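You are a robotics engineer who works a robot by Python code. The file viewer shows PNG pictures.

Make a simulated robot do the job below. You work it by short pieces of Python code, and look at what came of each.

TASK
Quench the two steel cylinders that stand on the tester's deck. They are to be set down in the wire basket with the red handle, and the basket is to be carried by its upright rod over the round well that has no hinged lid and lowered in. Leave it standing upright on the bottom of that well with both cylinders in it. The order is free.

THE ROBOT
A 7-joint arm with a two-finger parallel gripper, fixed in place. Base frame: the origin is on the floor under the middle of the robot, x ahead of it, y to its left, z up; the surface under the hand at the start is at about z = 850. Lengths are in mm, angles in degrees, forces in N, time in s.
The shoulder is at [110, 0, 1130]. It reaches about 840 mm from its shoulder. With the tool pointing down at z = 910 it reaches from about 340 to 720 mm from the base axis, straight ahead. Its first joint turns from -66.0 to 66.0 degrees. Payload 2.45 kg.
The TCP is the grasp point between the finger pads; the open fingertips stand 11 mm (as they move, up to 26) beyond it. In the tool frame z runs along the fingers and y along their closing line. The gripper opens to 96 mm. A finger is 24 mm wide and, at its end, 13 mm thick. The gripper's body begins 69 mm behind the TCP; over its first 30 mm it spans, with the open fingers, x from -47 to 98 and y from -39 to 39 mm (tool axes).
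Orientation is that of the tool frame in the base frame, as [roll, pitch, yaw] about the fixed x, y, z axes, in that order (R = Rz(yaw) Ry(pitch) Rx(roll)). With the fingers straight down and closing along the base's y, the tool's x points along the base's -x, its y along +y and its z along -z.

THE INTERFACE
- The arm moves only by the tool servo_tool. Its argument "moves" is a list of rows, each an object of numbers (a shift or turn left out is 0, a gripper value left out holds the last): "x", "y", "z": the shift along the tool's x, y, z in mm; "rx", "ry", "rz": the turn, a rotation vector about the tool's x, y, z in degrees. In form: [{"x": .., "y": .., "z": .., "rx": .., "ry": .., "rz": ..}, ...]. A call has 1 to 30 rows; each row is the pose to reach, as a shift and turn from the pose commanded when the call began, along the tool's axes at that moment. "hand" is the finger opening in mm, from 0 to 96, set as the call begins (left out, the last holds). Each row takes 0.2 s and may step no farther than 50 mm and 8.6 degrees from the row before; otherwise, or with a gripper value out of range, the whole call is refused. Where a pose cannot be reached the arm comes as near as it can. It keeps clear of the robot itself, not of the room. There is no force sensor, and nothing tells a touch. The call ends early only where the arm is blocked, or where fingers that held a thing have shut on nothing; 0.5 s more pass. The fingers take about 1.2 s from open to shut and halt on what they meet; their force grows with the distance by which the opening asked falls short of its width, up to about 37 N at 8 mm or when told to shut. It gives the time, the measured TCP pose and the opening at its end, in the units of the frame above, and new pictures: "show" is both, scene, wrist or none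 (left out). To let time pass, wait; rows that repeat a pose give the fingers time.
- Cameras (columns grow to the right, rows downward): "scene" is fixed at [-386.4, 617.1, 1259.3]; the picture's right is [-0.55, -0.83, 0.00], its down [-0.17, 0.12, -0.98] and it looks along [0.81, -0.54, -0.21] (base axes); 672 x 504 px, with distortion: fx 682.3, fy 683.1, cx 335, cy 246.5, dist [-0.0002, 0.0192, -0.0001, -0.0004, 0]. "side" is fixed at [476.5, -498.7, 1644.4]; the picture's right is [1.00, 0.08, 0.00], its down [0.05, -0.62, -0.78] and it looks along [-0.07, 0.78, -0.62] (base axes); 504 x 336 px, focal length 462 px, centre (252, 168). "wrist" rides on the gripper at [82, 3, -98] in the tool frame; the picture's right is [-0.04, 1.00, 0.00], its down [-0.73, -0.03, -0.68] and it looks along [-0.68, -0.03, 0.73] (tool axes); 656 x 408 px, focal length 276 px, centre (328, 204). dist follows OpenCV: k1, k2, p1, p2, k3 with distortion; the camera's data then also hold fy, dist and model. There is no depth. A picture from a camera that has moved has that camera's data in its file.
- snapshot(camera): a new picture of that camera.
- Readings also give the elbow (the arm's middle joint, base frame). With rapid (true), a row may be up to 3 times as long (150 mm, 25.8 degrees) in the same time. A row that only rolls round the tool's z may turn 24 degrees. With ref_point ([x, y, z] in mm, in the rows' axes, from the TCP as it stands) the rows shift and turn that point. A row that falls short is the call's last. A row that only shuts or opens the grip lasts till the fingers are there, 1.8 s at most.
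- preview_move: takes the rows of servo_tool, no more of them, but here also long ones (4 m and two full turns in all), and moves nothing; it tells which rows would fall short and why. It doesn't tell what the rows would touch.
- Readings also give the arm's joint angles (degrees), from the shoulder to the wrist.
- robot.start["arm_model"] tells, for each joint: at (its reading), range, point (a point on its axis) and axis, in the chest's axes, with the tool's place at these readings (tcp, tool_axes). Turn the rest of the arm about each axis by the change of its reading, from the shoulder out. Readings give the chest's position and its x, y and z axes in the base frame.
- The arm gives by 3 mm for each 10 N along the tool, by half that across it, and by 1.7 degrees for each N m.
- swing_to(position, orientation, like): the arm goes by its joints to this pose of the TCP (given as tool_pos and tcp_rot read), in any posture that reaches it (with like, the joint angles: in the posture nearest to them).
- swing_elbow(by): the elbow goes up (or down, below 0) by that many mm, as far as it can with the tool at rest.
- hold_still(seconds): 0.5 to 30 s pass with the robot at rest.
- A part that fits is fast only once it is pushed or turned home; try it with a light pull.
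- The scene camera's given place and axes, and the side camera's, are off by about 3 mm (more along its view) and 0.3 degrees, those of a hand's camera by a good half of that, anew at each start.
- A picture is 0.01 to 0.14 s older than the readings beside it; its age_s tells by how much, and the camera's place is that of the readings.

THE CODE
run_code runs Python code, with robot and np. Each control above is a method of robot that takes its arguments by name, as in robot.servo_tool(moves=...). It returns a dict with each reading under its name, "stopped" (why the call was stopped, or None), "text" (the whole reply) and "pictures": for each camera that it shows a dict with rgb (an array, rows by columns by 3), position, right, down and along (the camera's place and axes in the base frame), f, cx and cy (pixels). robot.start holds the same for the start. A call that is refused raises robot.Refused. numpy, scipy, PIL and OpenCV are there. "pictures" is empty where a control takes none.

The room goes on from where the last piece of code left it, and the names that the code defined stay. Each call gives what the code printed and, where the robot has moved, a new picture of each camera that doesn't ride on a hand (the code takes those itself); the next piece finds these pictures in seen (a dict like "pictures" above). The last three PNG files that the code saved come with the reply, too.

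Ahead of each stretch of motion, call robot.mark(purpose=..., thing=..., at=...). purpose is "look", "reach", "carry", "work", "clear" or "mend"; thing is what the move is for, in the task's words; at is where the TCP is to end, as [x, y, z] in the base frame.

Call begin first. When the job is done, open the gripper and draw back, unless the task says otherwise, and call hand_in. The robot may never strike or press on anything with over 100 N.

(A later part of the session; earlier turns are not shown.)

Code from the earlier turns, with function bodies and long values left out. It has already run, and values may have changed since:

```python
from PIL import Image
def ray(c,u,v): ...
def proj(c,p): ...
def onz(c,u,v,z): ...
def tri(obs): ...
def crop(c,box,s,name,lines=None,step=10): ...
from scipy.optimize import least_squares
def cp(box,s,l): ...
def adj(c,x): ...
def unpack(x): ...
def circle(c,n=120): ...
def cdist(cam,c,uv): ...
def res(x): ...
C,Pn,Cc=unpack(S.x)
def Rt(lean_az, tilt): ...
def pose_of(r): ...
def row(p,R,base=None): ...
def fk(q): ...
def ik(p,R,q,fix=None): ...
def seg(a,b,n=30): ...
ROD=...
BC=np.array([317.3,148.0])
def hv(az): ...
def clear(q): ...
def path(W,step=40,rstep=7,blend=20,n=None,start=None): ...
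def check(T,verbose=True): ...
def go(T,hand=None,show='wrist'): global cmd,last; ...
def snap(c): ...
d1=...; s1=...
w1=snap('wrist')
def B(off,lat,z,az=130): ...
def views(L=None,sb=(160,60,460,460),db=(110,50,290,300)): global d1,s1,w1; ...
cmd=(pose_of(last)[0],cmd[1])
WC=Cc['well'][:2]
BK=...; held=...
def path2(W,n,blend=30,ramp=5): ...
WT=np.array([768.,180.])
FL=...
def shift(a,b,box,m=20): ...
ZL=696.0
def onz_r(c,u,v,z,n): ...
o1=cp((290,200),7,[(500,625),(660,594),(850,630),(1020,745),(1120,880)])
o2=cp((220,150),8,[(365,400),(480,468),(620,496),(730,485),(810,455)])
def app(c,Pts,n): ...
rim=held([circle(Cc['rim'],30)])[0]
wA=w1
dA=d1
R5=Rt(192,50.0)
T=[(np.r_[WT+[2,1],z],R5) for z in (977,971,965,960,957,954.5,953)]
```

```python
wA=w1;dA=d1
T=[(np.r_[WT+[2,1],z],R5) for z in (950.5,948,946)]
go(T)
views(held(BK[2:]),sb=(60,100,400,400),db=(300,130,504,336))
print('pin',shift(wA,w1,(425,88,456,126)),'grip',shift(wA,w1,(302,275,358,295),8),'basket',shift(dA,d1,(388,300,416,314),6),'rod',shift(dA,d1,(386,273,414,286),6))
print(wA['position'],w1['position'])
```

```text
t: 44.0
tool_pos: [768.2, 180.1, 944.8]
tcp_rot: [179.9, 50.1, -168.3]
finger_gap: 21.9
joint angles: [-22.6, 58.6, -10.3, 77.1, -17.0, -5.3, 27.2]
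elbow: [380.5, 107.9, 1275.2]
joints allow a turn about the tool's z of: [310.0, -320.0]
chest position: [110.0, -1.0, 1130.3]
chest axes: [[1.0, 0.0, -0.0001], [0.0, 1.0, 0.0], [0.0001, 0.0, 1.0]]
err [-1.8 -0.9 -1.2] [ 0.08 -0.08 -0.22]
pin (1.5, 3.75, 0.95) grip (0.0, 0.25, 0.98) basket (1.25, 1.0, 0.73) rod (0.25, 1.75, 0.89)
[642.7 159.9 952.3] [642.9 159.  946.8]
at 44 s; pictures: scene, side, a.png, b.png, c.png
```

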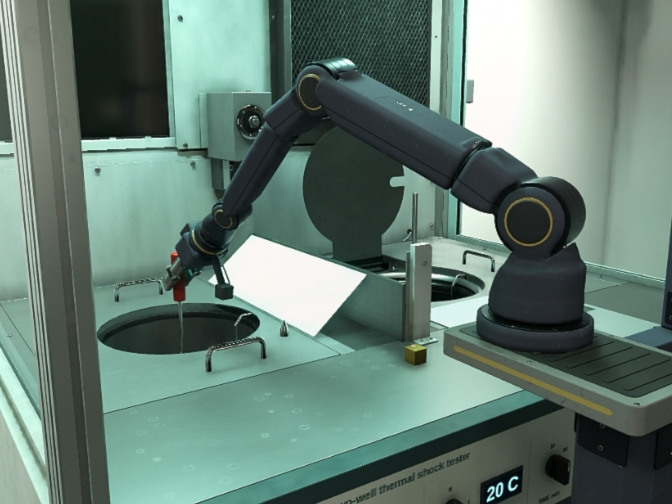

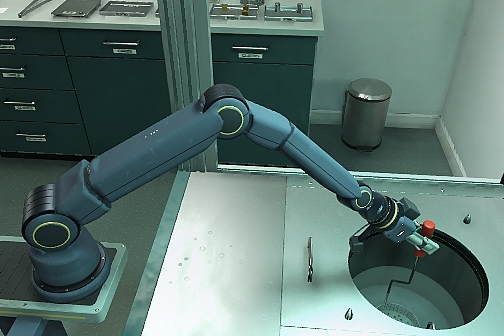

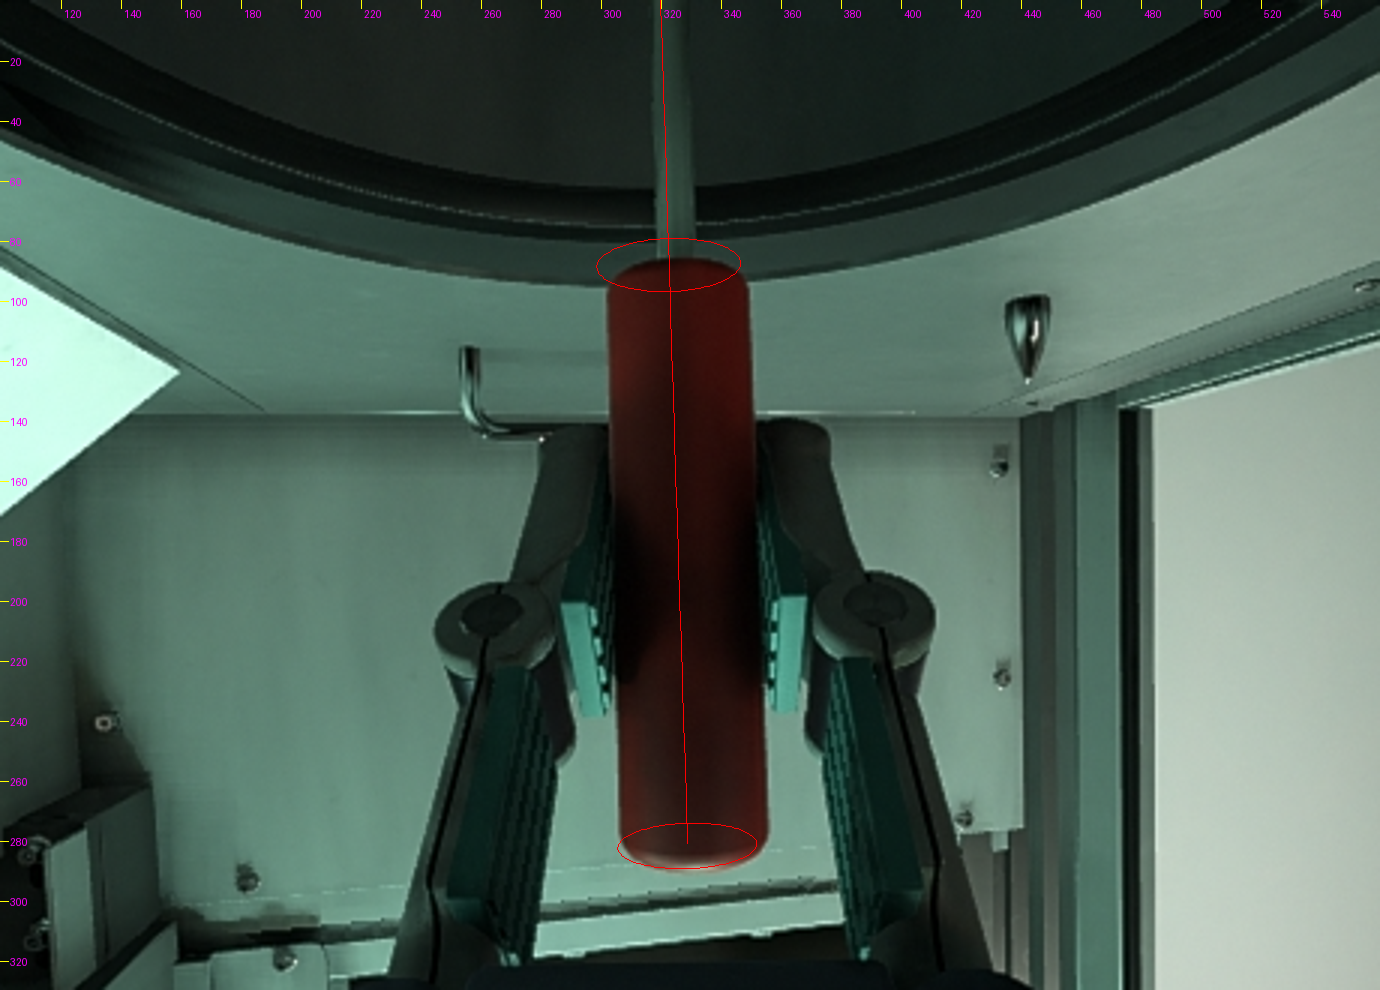

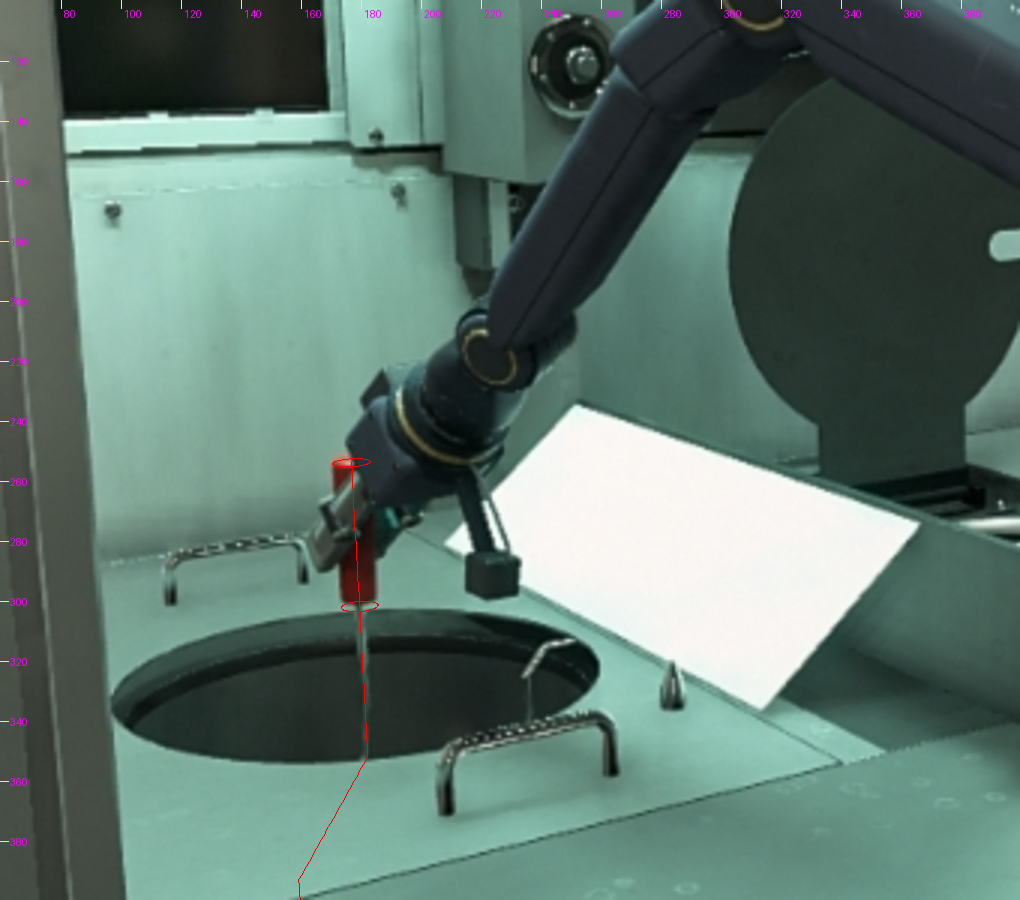

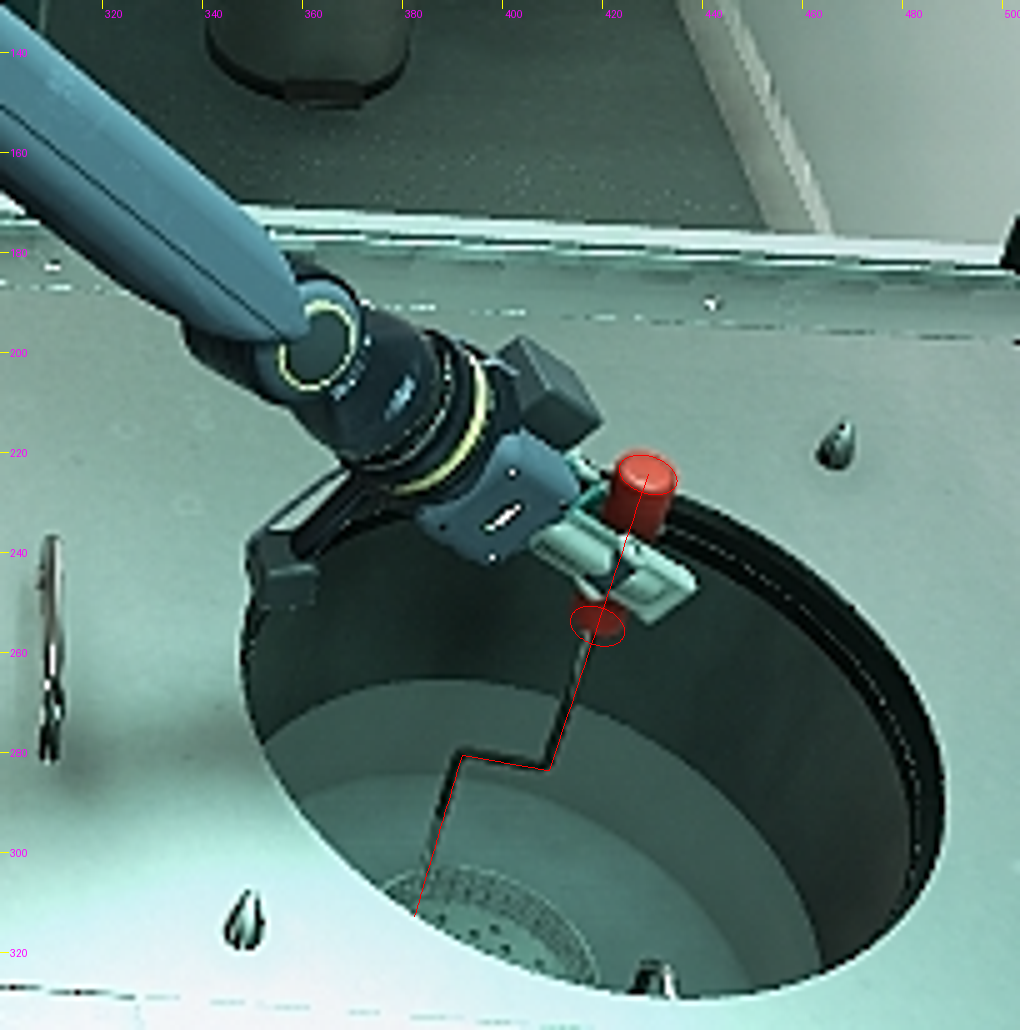

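```python
wA=w1;dA=d1;sA=s1
T=[(np.r_[WT+[2,1],z],R5) for z in (943.5,941)]
go(T)
views(held(BK[2:]),sb=(60,100,400,400),db=(300,130,504,336))
print('pin',shift(wA,w1,(425,92,456,130)),'grip',shift(wA,w1,(302,275,358,295),8),'basket',shift(dA,d1,(388,300,416,314),6),'rod',shift(dA,d1,(386,275,414,288),6),'scene grip',shift(sA,s1,(170,292,188,302),6))
print(wA['position'],w1['position'])
```

```text
t: 44.9
tool_pos: [769.1, 179.8, 940.0]
tcp_rot: [179.8, 50.0, -168.3]
finger_gap: 21.9
joint angles: [-22.7, 59.3, -10.5, 77.0, -16.8, -5.8, 27.2]
elbow: [383.8, 106.4, 1270.3]
joints allow a turn about the tool's z of: [310.0, -320.0]
chest position: [110.0, -1.0, 1130.3]
chest axes: [[1.0, 0.0, -0.0001], [0.0, 1.0, 0.0], [0.0001, 0.0, 1.0]]
err [-0.9 -1.2 -1. ] [ 0.13  0.03 -0.15]
pin (0.0, 5.75, 0.97) grip (0.0, 0.0, 0.99) basket (-0.75, 1.0, 0.75) rod (-0.75, 1.75, 0.91) scene grip (0.25, 0.75, 0.93)
[642.9 159.  946.8] [642.1 159.4 941.1]
at 45 s; pictures: scene, side, a.png, b.png, c.png
```

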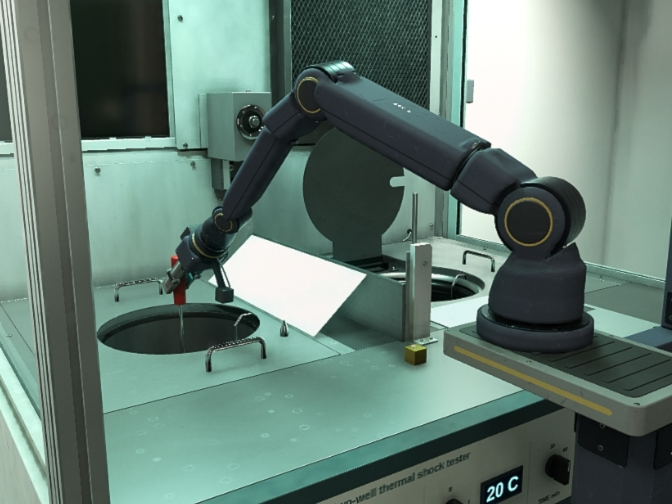

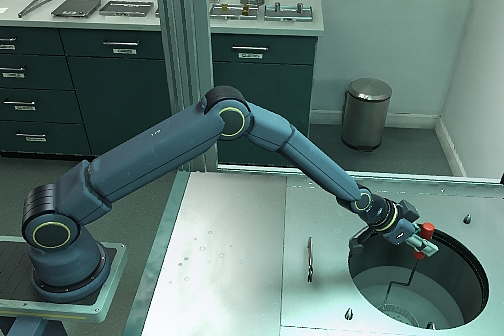

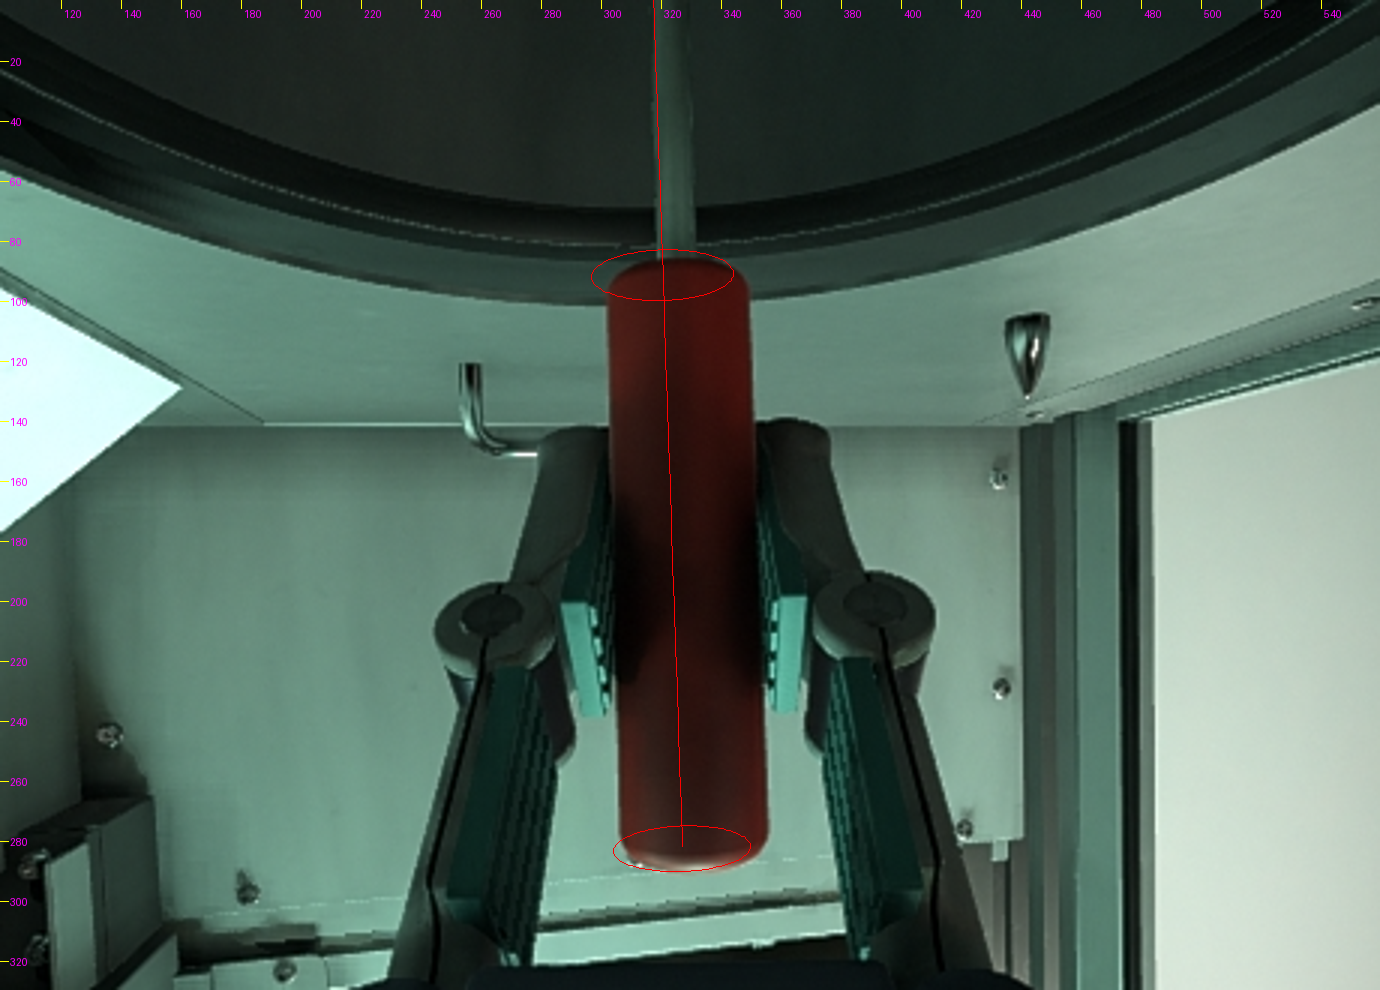

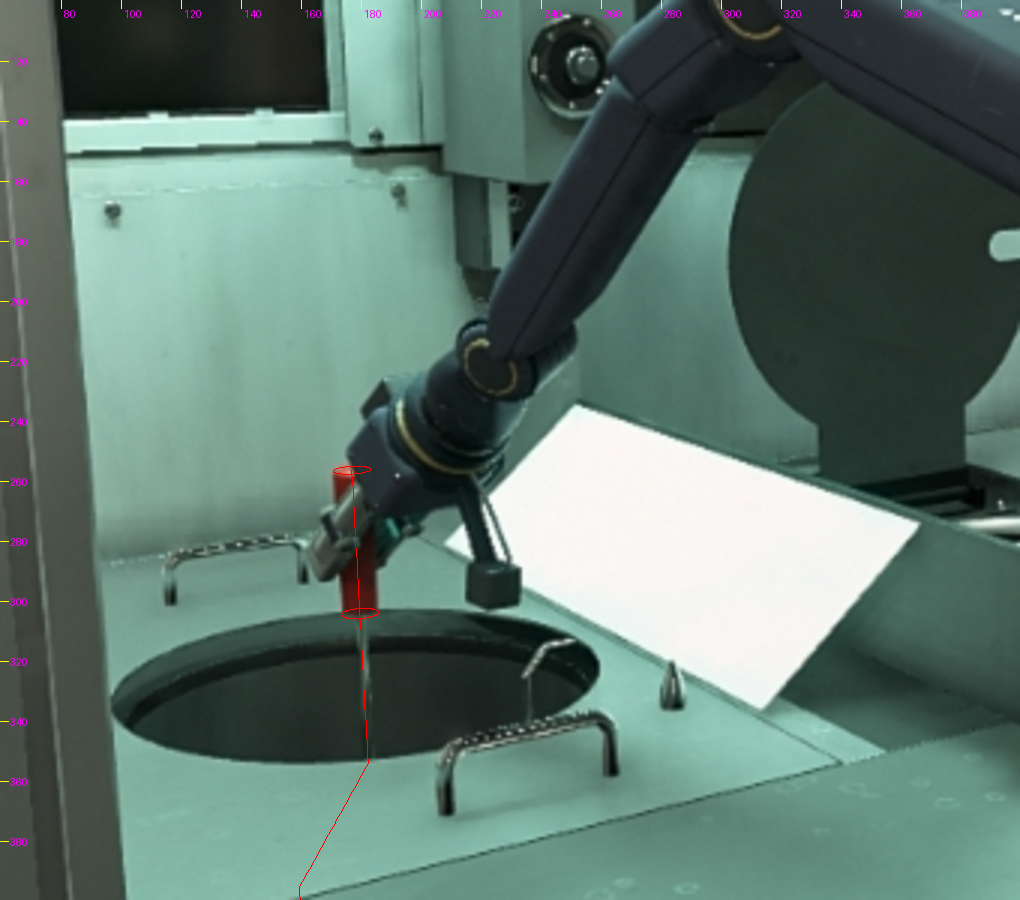

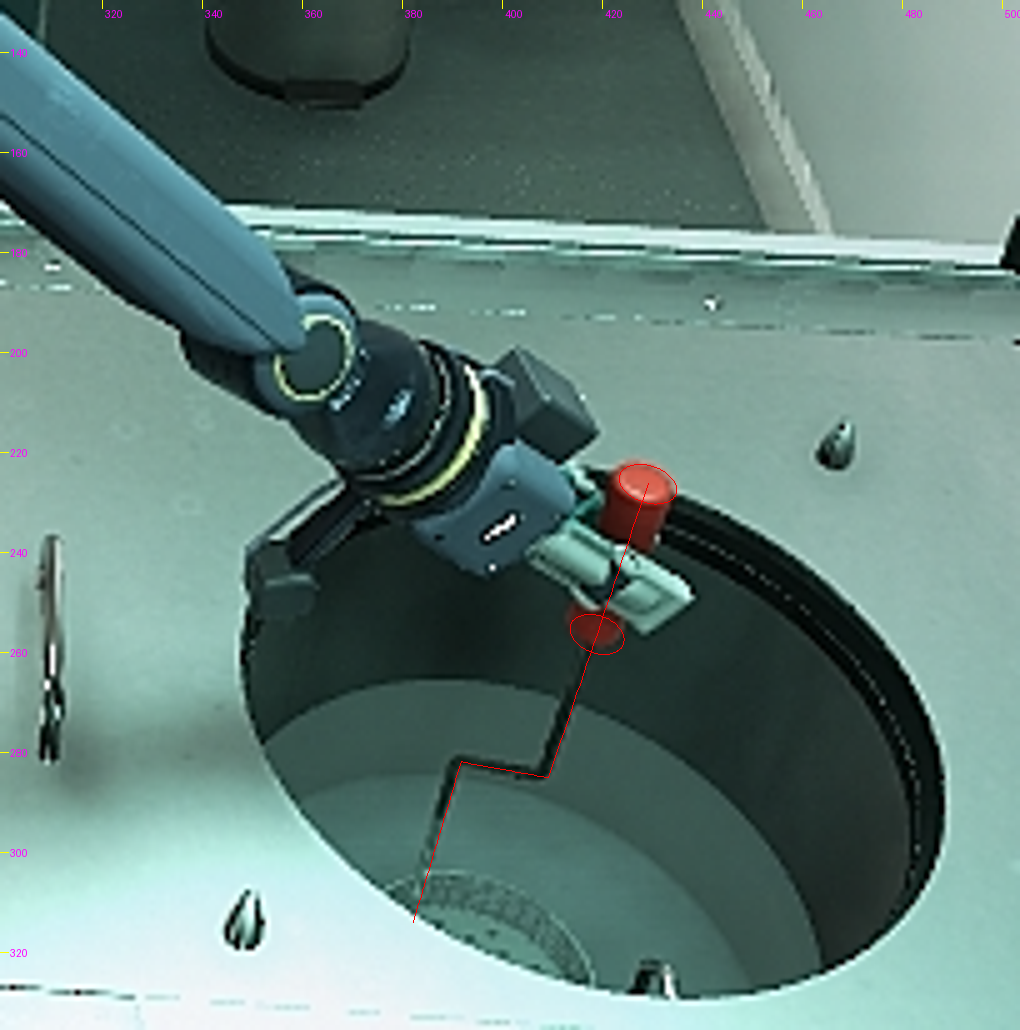

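```python
ims=[snap('side') for _ in range(4)];dd=dict(ims[0]);a=np.mean([i['rgb'].astype(float) for i in ims],0)
dd['rgb']=np.clip((a-40)*2.3,0,255).astype(np.uint8)
rim,bot=held([circle([*BC,900,59.5],40),circle([*BC,855,59.5],40)]);print(rim.mean(0),bot.mean(0))
out=[]
for n in (None,1.33,1.5,1.7):
    out.append(crop(dd,(365,275,430,332),11,'tmp.png',None if n is None else [app(dd,rim,n),app(dd,bot,n),held([ROD[20:]])[0]]))
w,h=out[0].size;im=Image.new('RGB',(2*w,2*h))
for i,o in enumerate(out): im.paste(o,((i%2)*w,(i//2)*h))
import os;os.remove('tmp.png');im.save('a.png')
g=a[...,1]
for u in (390,395,400,405): print(u,[(v,int(g[v,u-1:u+2].mean())) for v in range(300,322)])
for n in (1.33,1.5,1.7):
    for nm,c in (('rim',rim),('bot',bot)):
        uv=proj(dd,app(dd,c,n))[:20];k=np.argsort(uv[:,0]);print(n,nm,np.interp([390,395,400,405],uv[k,0],uv[k,1]))
```

```text
[772.17 181.92 614.99] [772.1  181.9  569.99]
390 [(300, 121), (301, 121), (302, 123), (303, 116), (304, 155), (305, 88), (306, 115), (307, 97), (308, 106), (309, 107), (310, 100), (311, 119), (312, 142), (313, 138), (314, 141), (315, 138), (316, 122), (317, 178), (318, 251), (319, 243), (320, 240), (321, 241)]
395 [(300, 123), (301, 124), (302, 123), (303, 122), (304, 126), (305, 125), (306, 120), (307, 113), (308, 105), (309, 123), (310, 110), (311, 100), (312, 111), (313, 139), (314, 138), (315, 140), (316, 145), (317, 129), (318, 122), (319, 153), (320, 242), (321, 246)]
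400 [(300, 121), (301, 120), (302, 121), (303, 118), (304, 121), (305, 119), (306, 129), (307, 117), (308, 113), (309, 117), (310, 103), (311, 111), (312, 104), (313, 97), (314, 113), (315, 144), (316, 133), (317, 140), (318, 143), (319, 149), (320, 108), (321, 115)]
405 [(300, 119), (301, 117), (302, 120), (303, 121), (304, 120), (305, 120), (306, 122), (307, 119), (308, 127), (309, 116), (310, 102), (311, 111), (312, 109), (313, 115), (314, 116), (315, 103), (316, 105), (317, 118), (318, 131), (319, 146), (320, 146), (321, 147)]
1.33 rim [304.4  304.83 306.06 308.3 ]
1.33 bot [311.5  312.38 314.11 316.69]
1.5 rim [302.61 302.95 304.11 306.17]
1.5 bot [308.78 309.42 311.02 313.52]
1.7 rim [301.06 301.35 302.43 304.34]
1.7 bot [306.43 306.93 308.35 310.71]
at 45 s; pictures: a.png
```

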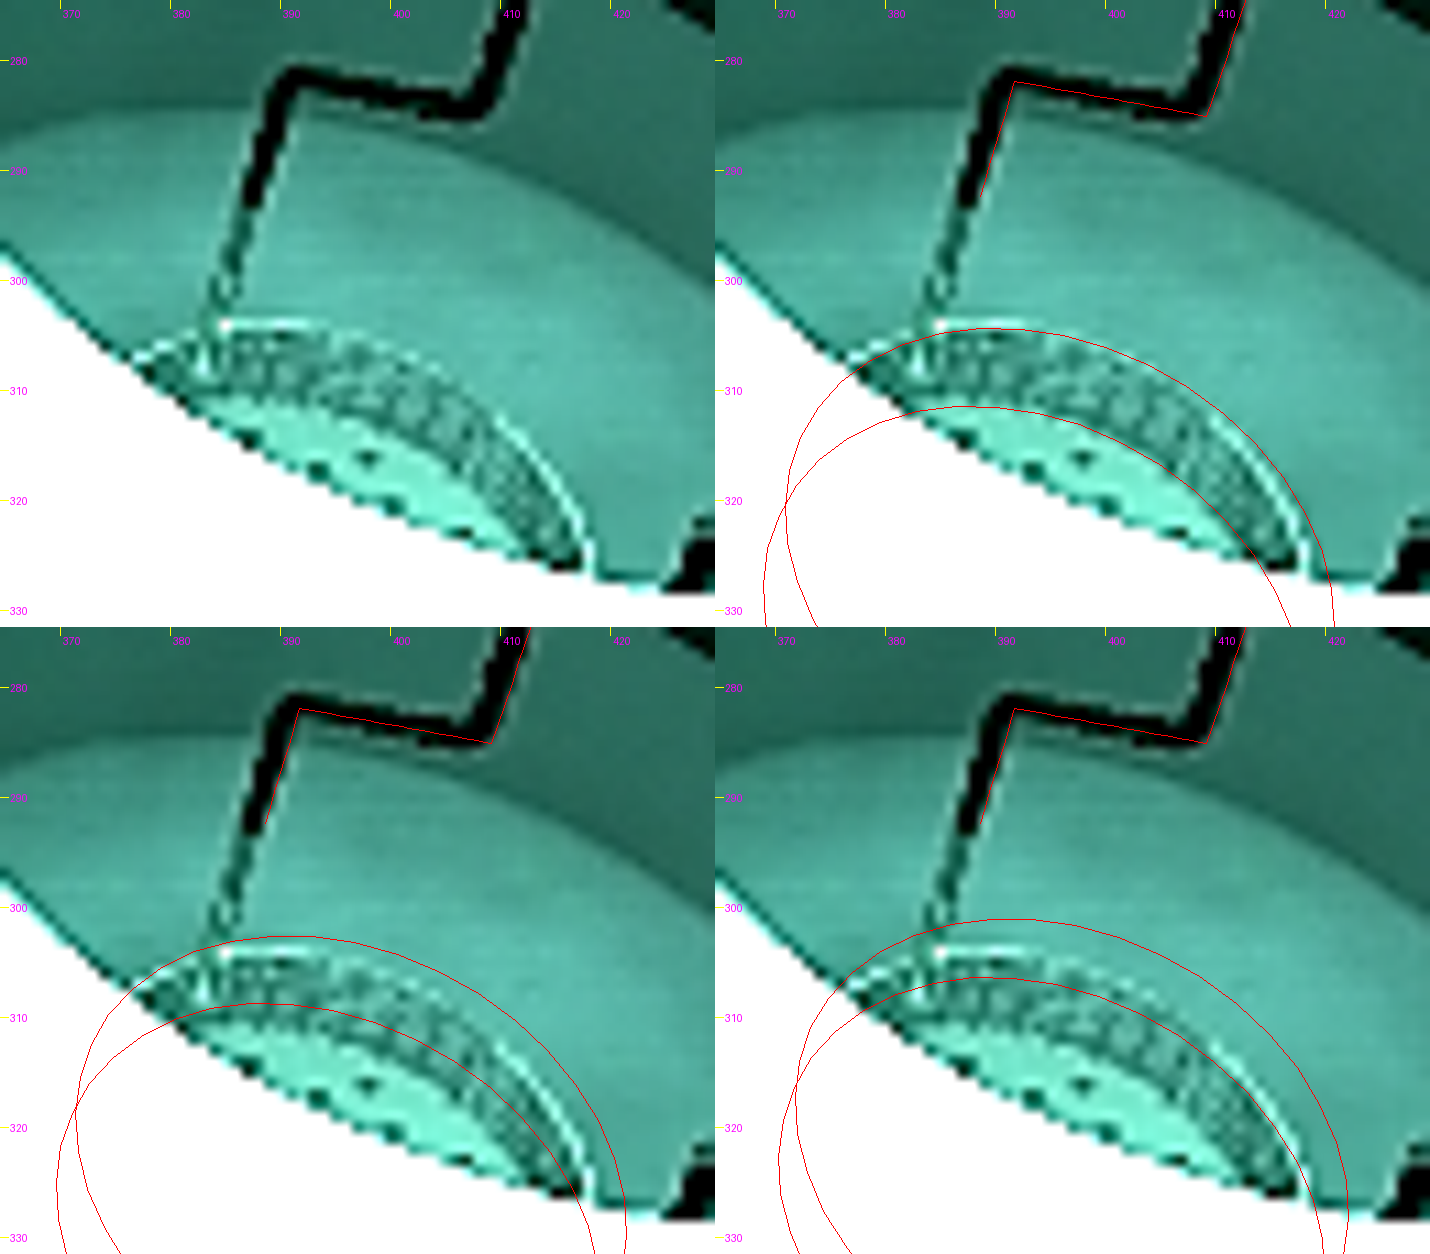

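```python
wA=w1;dA=d1;sA=s1
robot.mark(purpose='carry',thing='wire basket onto the bottom of the well without a lid',at=[770,181,933])
T=[(np.r_[WT+[2,1],z],R5) for z in (938.5,935.5,933)]
go(T)
views(held(BK[2:]),sb=(60,100,400,400),db=(300,130,504,336))
print('pin',shift(wA,w1,(425,98,456,136)),'grip',shift(wA,w1,(302,275,358,295),8),'basket',shift(dA,d1,(388,300,416,314),6),'rod',shift(dA,d1,(386,276,414,289),6))
print(wA['position'],w1['position'])
```

```text
t: 45.7
tool_pos: [770.5, 179.9, 938.0]
tcp_rot: [-179.9, 49.8, -168.2]
finger_gap: 21.9
joint angles: [-22.8, 59.7, -10.7, 76.5, -16.6, -5.6, 27.2]
elbow: [379.6, 109.7, 1267.5]
joints allow a turn about the tool's z of: [310.0, -320.0]
chest position: [109.7, -1.1, 1130.3]
chest axes: [[1.0, 0.0, 0.0002], [0.0, 1.0, 0.0001], [-0.0002, -0.0001, 1.0]]
err [ 0.5 -1.1  5. ] [-0.1   0.18 -0.28]
pin (-0.25, 1.75, 0.96) grip (0.0, 0.25, 0.99) basket (0.0, 0.25, 0.71) rod (0.0, 0.25, 0.95)
[642.1 159.4 941.1] [643.5 160.2 938.8]
at 46 s; pictures: scene, side, a.png, b.png, c.png
```

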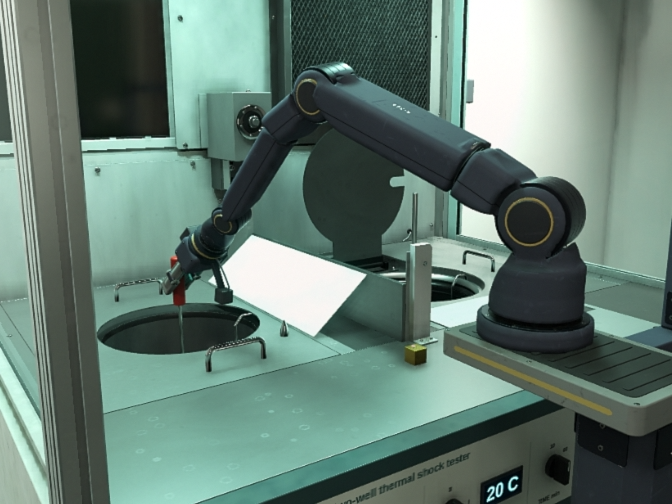

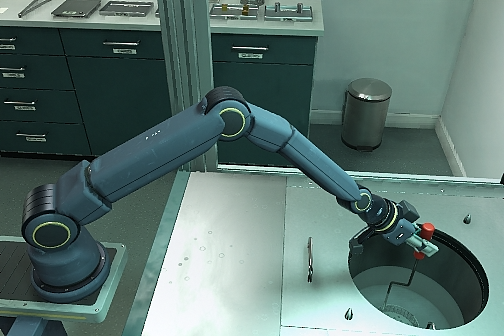

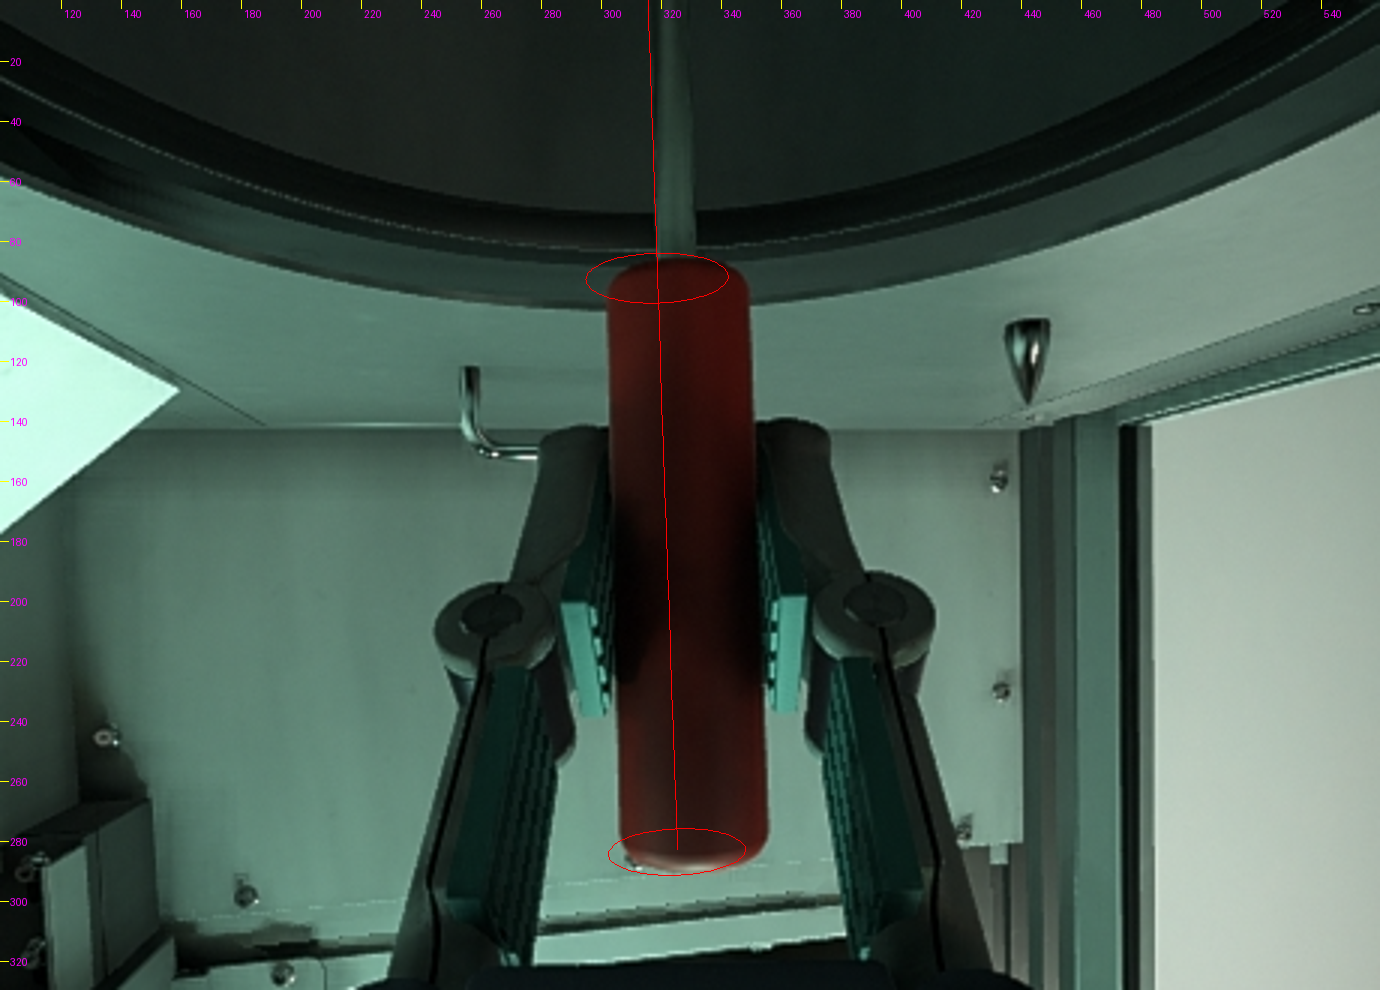

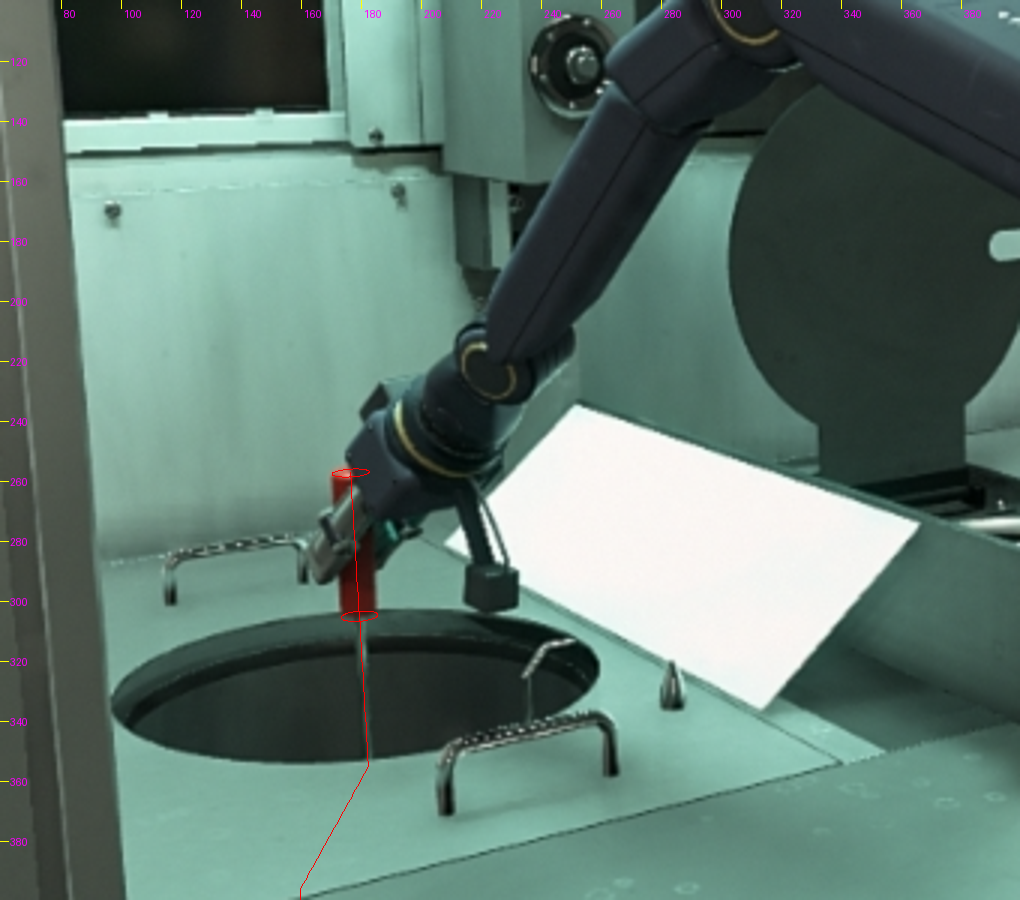

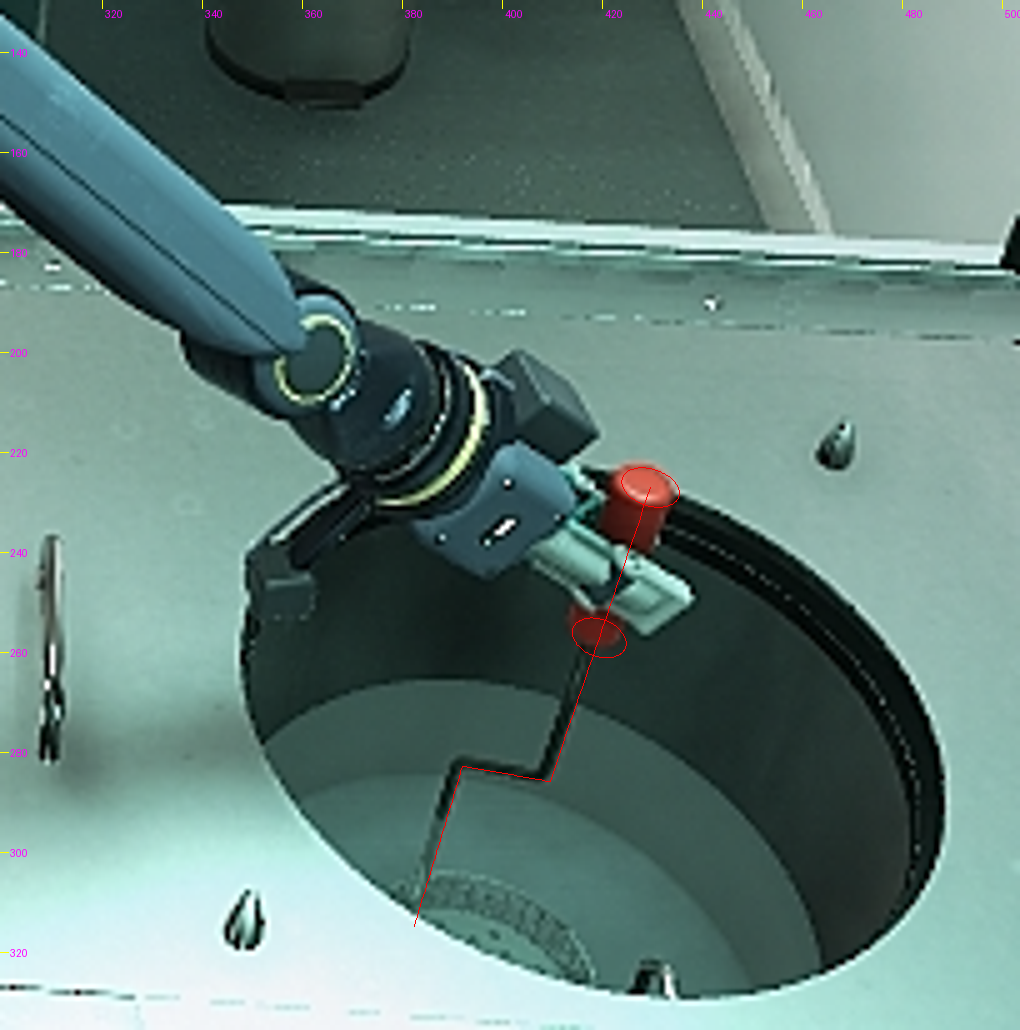

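```python
dA=d1
robot.mark(purpose='clear',thing='wire basket standing in the well',at=[665,160,1060])
go([(np.r_[WT+[2,1],z],R5) for z in (937,938,938.3)],hand=70)
views(None,sb=(60,100,400,400),db=(300,130,504,336))
print('basket',shift(dA,d1,(388,300,416,314),6),'rod',shift(dA,d1,(386,276,414,289),6))
```

```text
t: 46.7
tool_pos: [768.2, 179.8, 938.1]
tcp_rot: [-179.8, 49.8, -168.2]
finger_gap: 69.5
joint angles: [-22.8, 59.6, -10.6, 76.7, -16.7, -5.7, 27.1]
elbow: [378.5, 109.8, 1269.2]
joints allow a turn about the tool's z of: [310.0, -320.0]
chest position: [109.9, -1.0, 1130.3]
chest axes: [[1.0, 0.0, 0.0], [0.0, 1.0, 0.0], [0.0, 0.0, 1.0]]
err [-1.8 -1.2 -0.2] [-0.17  0.17 -0.35]
basket (0.0, 0.0, 0.8) rod (-0.5, 0.25, 0.9)
at 47 s; pictures: scene, side, a.png, b.png, c.png
```

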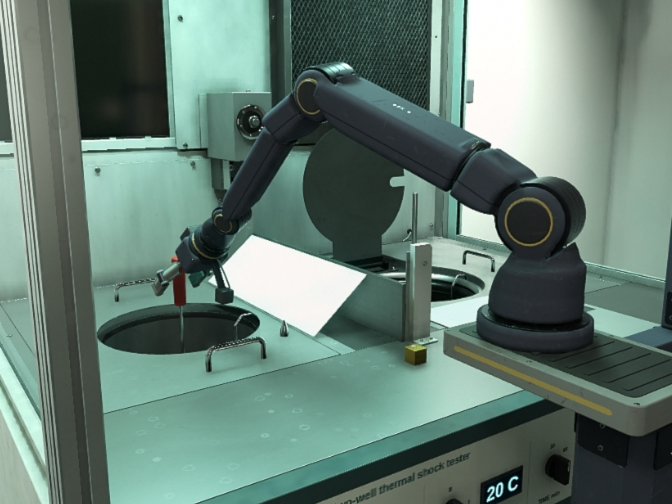

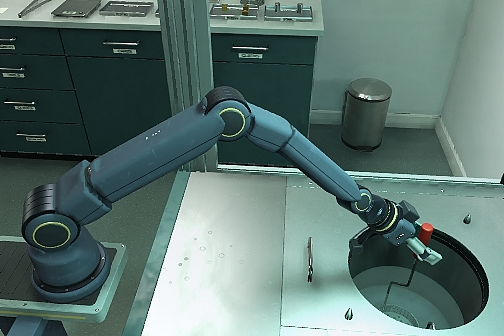

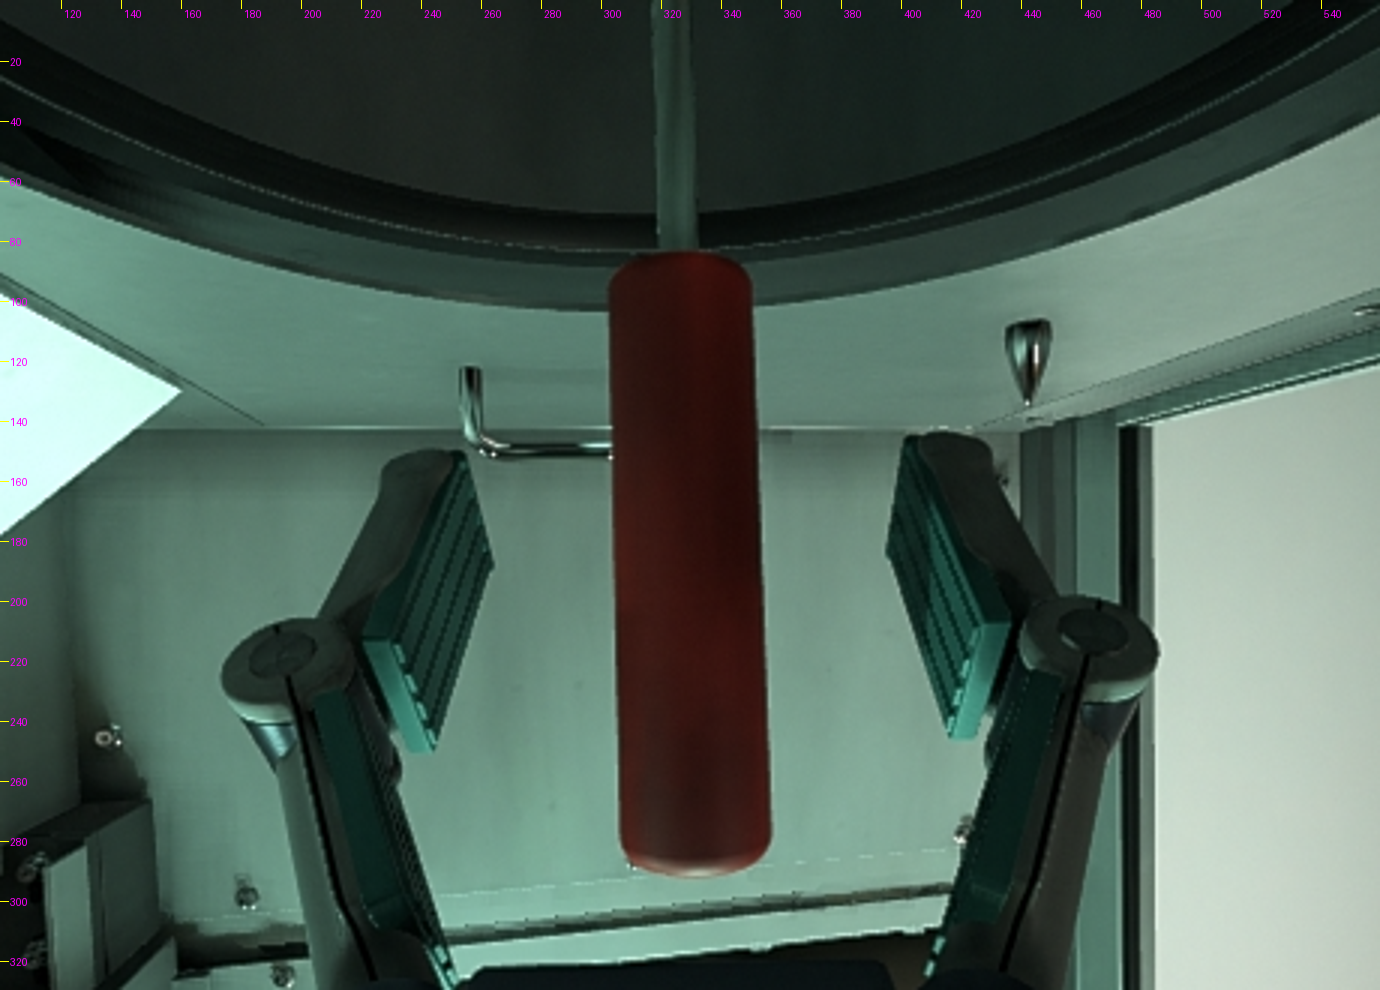

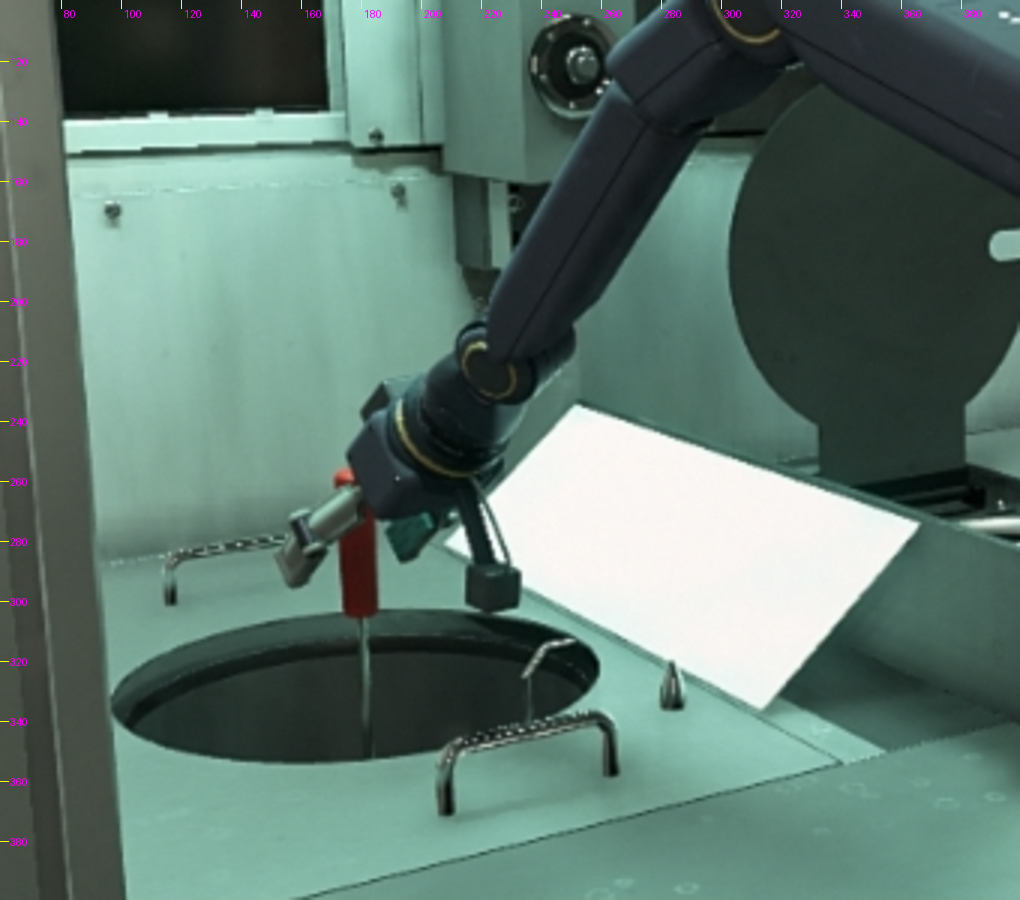

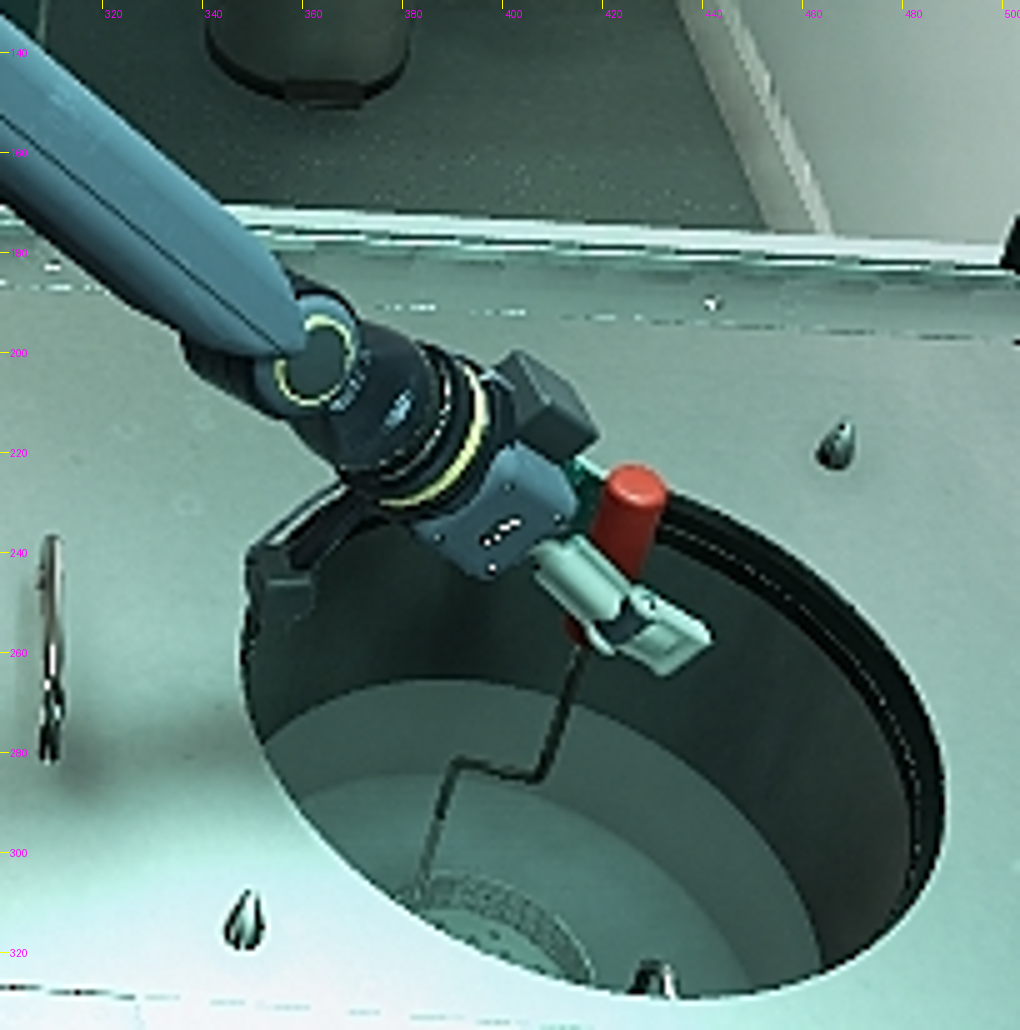

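```python
T=path([(cmd[0]-75*R5[:,2],Rt(192,45)),([660,158,1070],Rt(192,5))],step=35,blend=20)
if check(T,False):
    robot.mark(purpose='clear',thing='wire basket standing in the well',at=[660,158,1070])
    go(T,hand=96)
    w1=snap('wrist');crop(w1,(200,0,470,220),5,'a.png',None,20)
```

```text
every row is in reach
t: 49.1
tool_pos: [657.8, 157.7, 1068.6]
tcp_rot: [-180.0, 4.7, -168.2]
finger_gap: 95.8
joint angles: [-8.0, 48.4, 17.9, 56.0, -14.5, 72.7, 11.5]
elbow: [366.4, 42.4, 1323.4]
joints allow a turn about the tool's z of: [180.0, -200.0]
chest position: [109.9, -1.0, 1130.3]
chest axes: [[1.0, 0.0, 0.0], [0.0, 1.0, 0.0], [0.0, 0.0, 1.0]]
err [-2.2 -0.3 -1.4] [-0.06  0.29 -0.2 ]
at 49 s; pictures: scene, side, a.png
```

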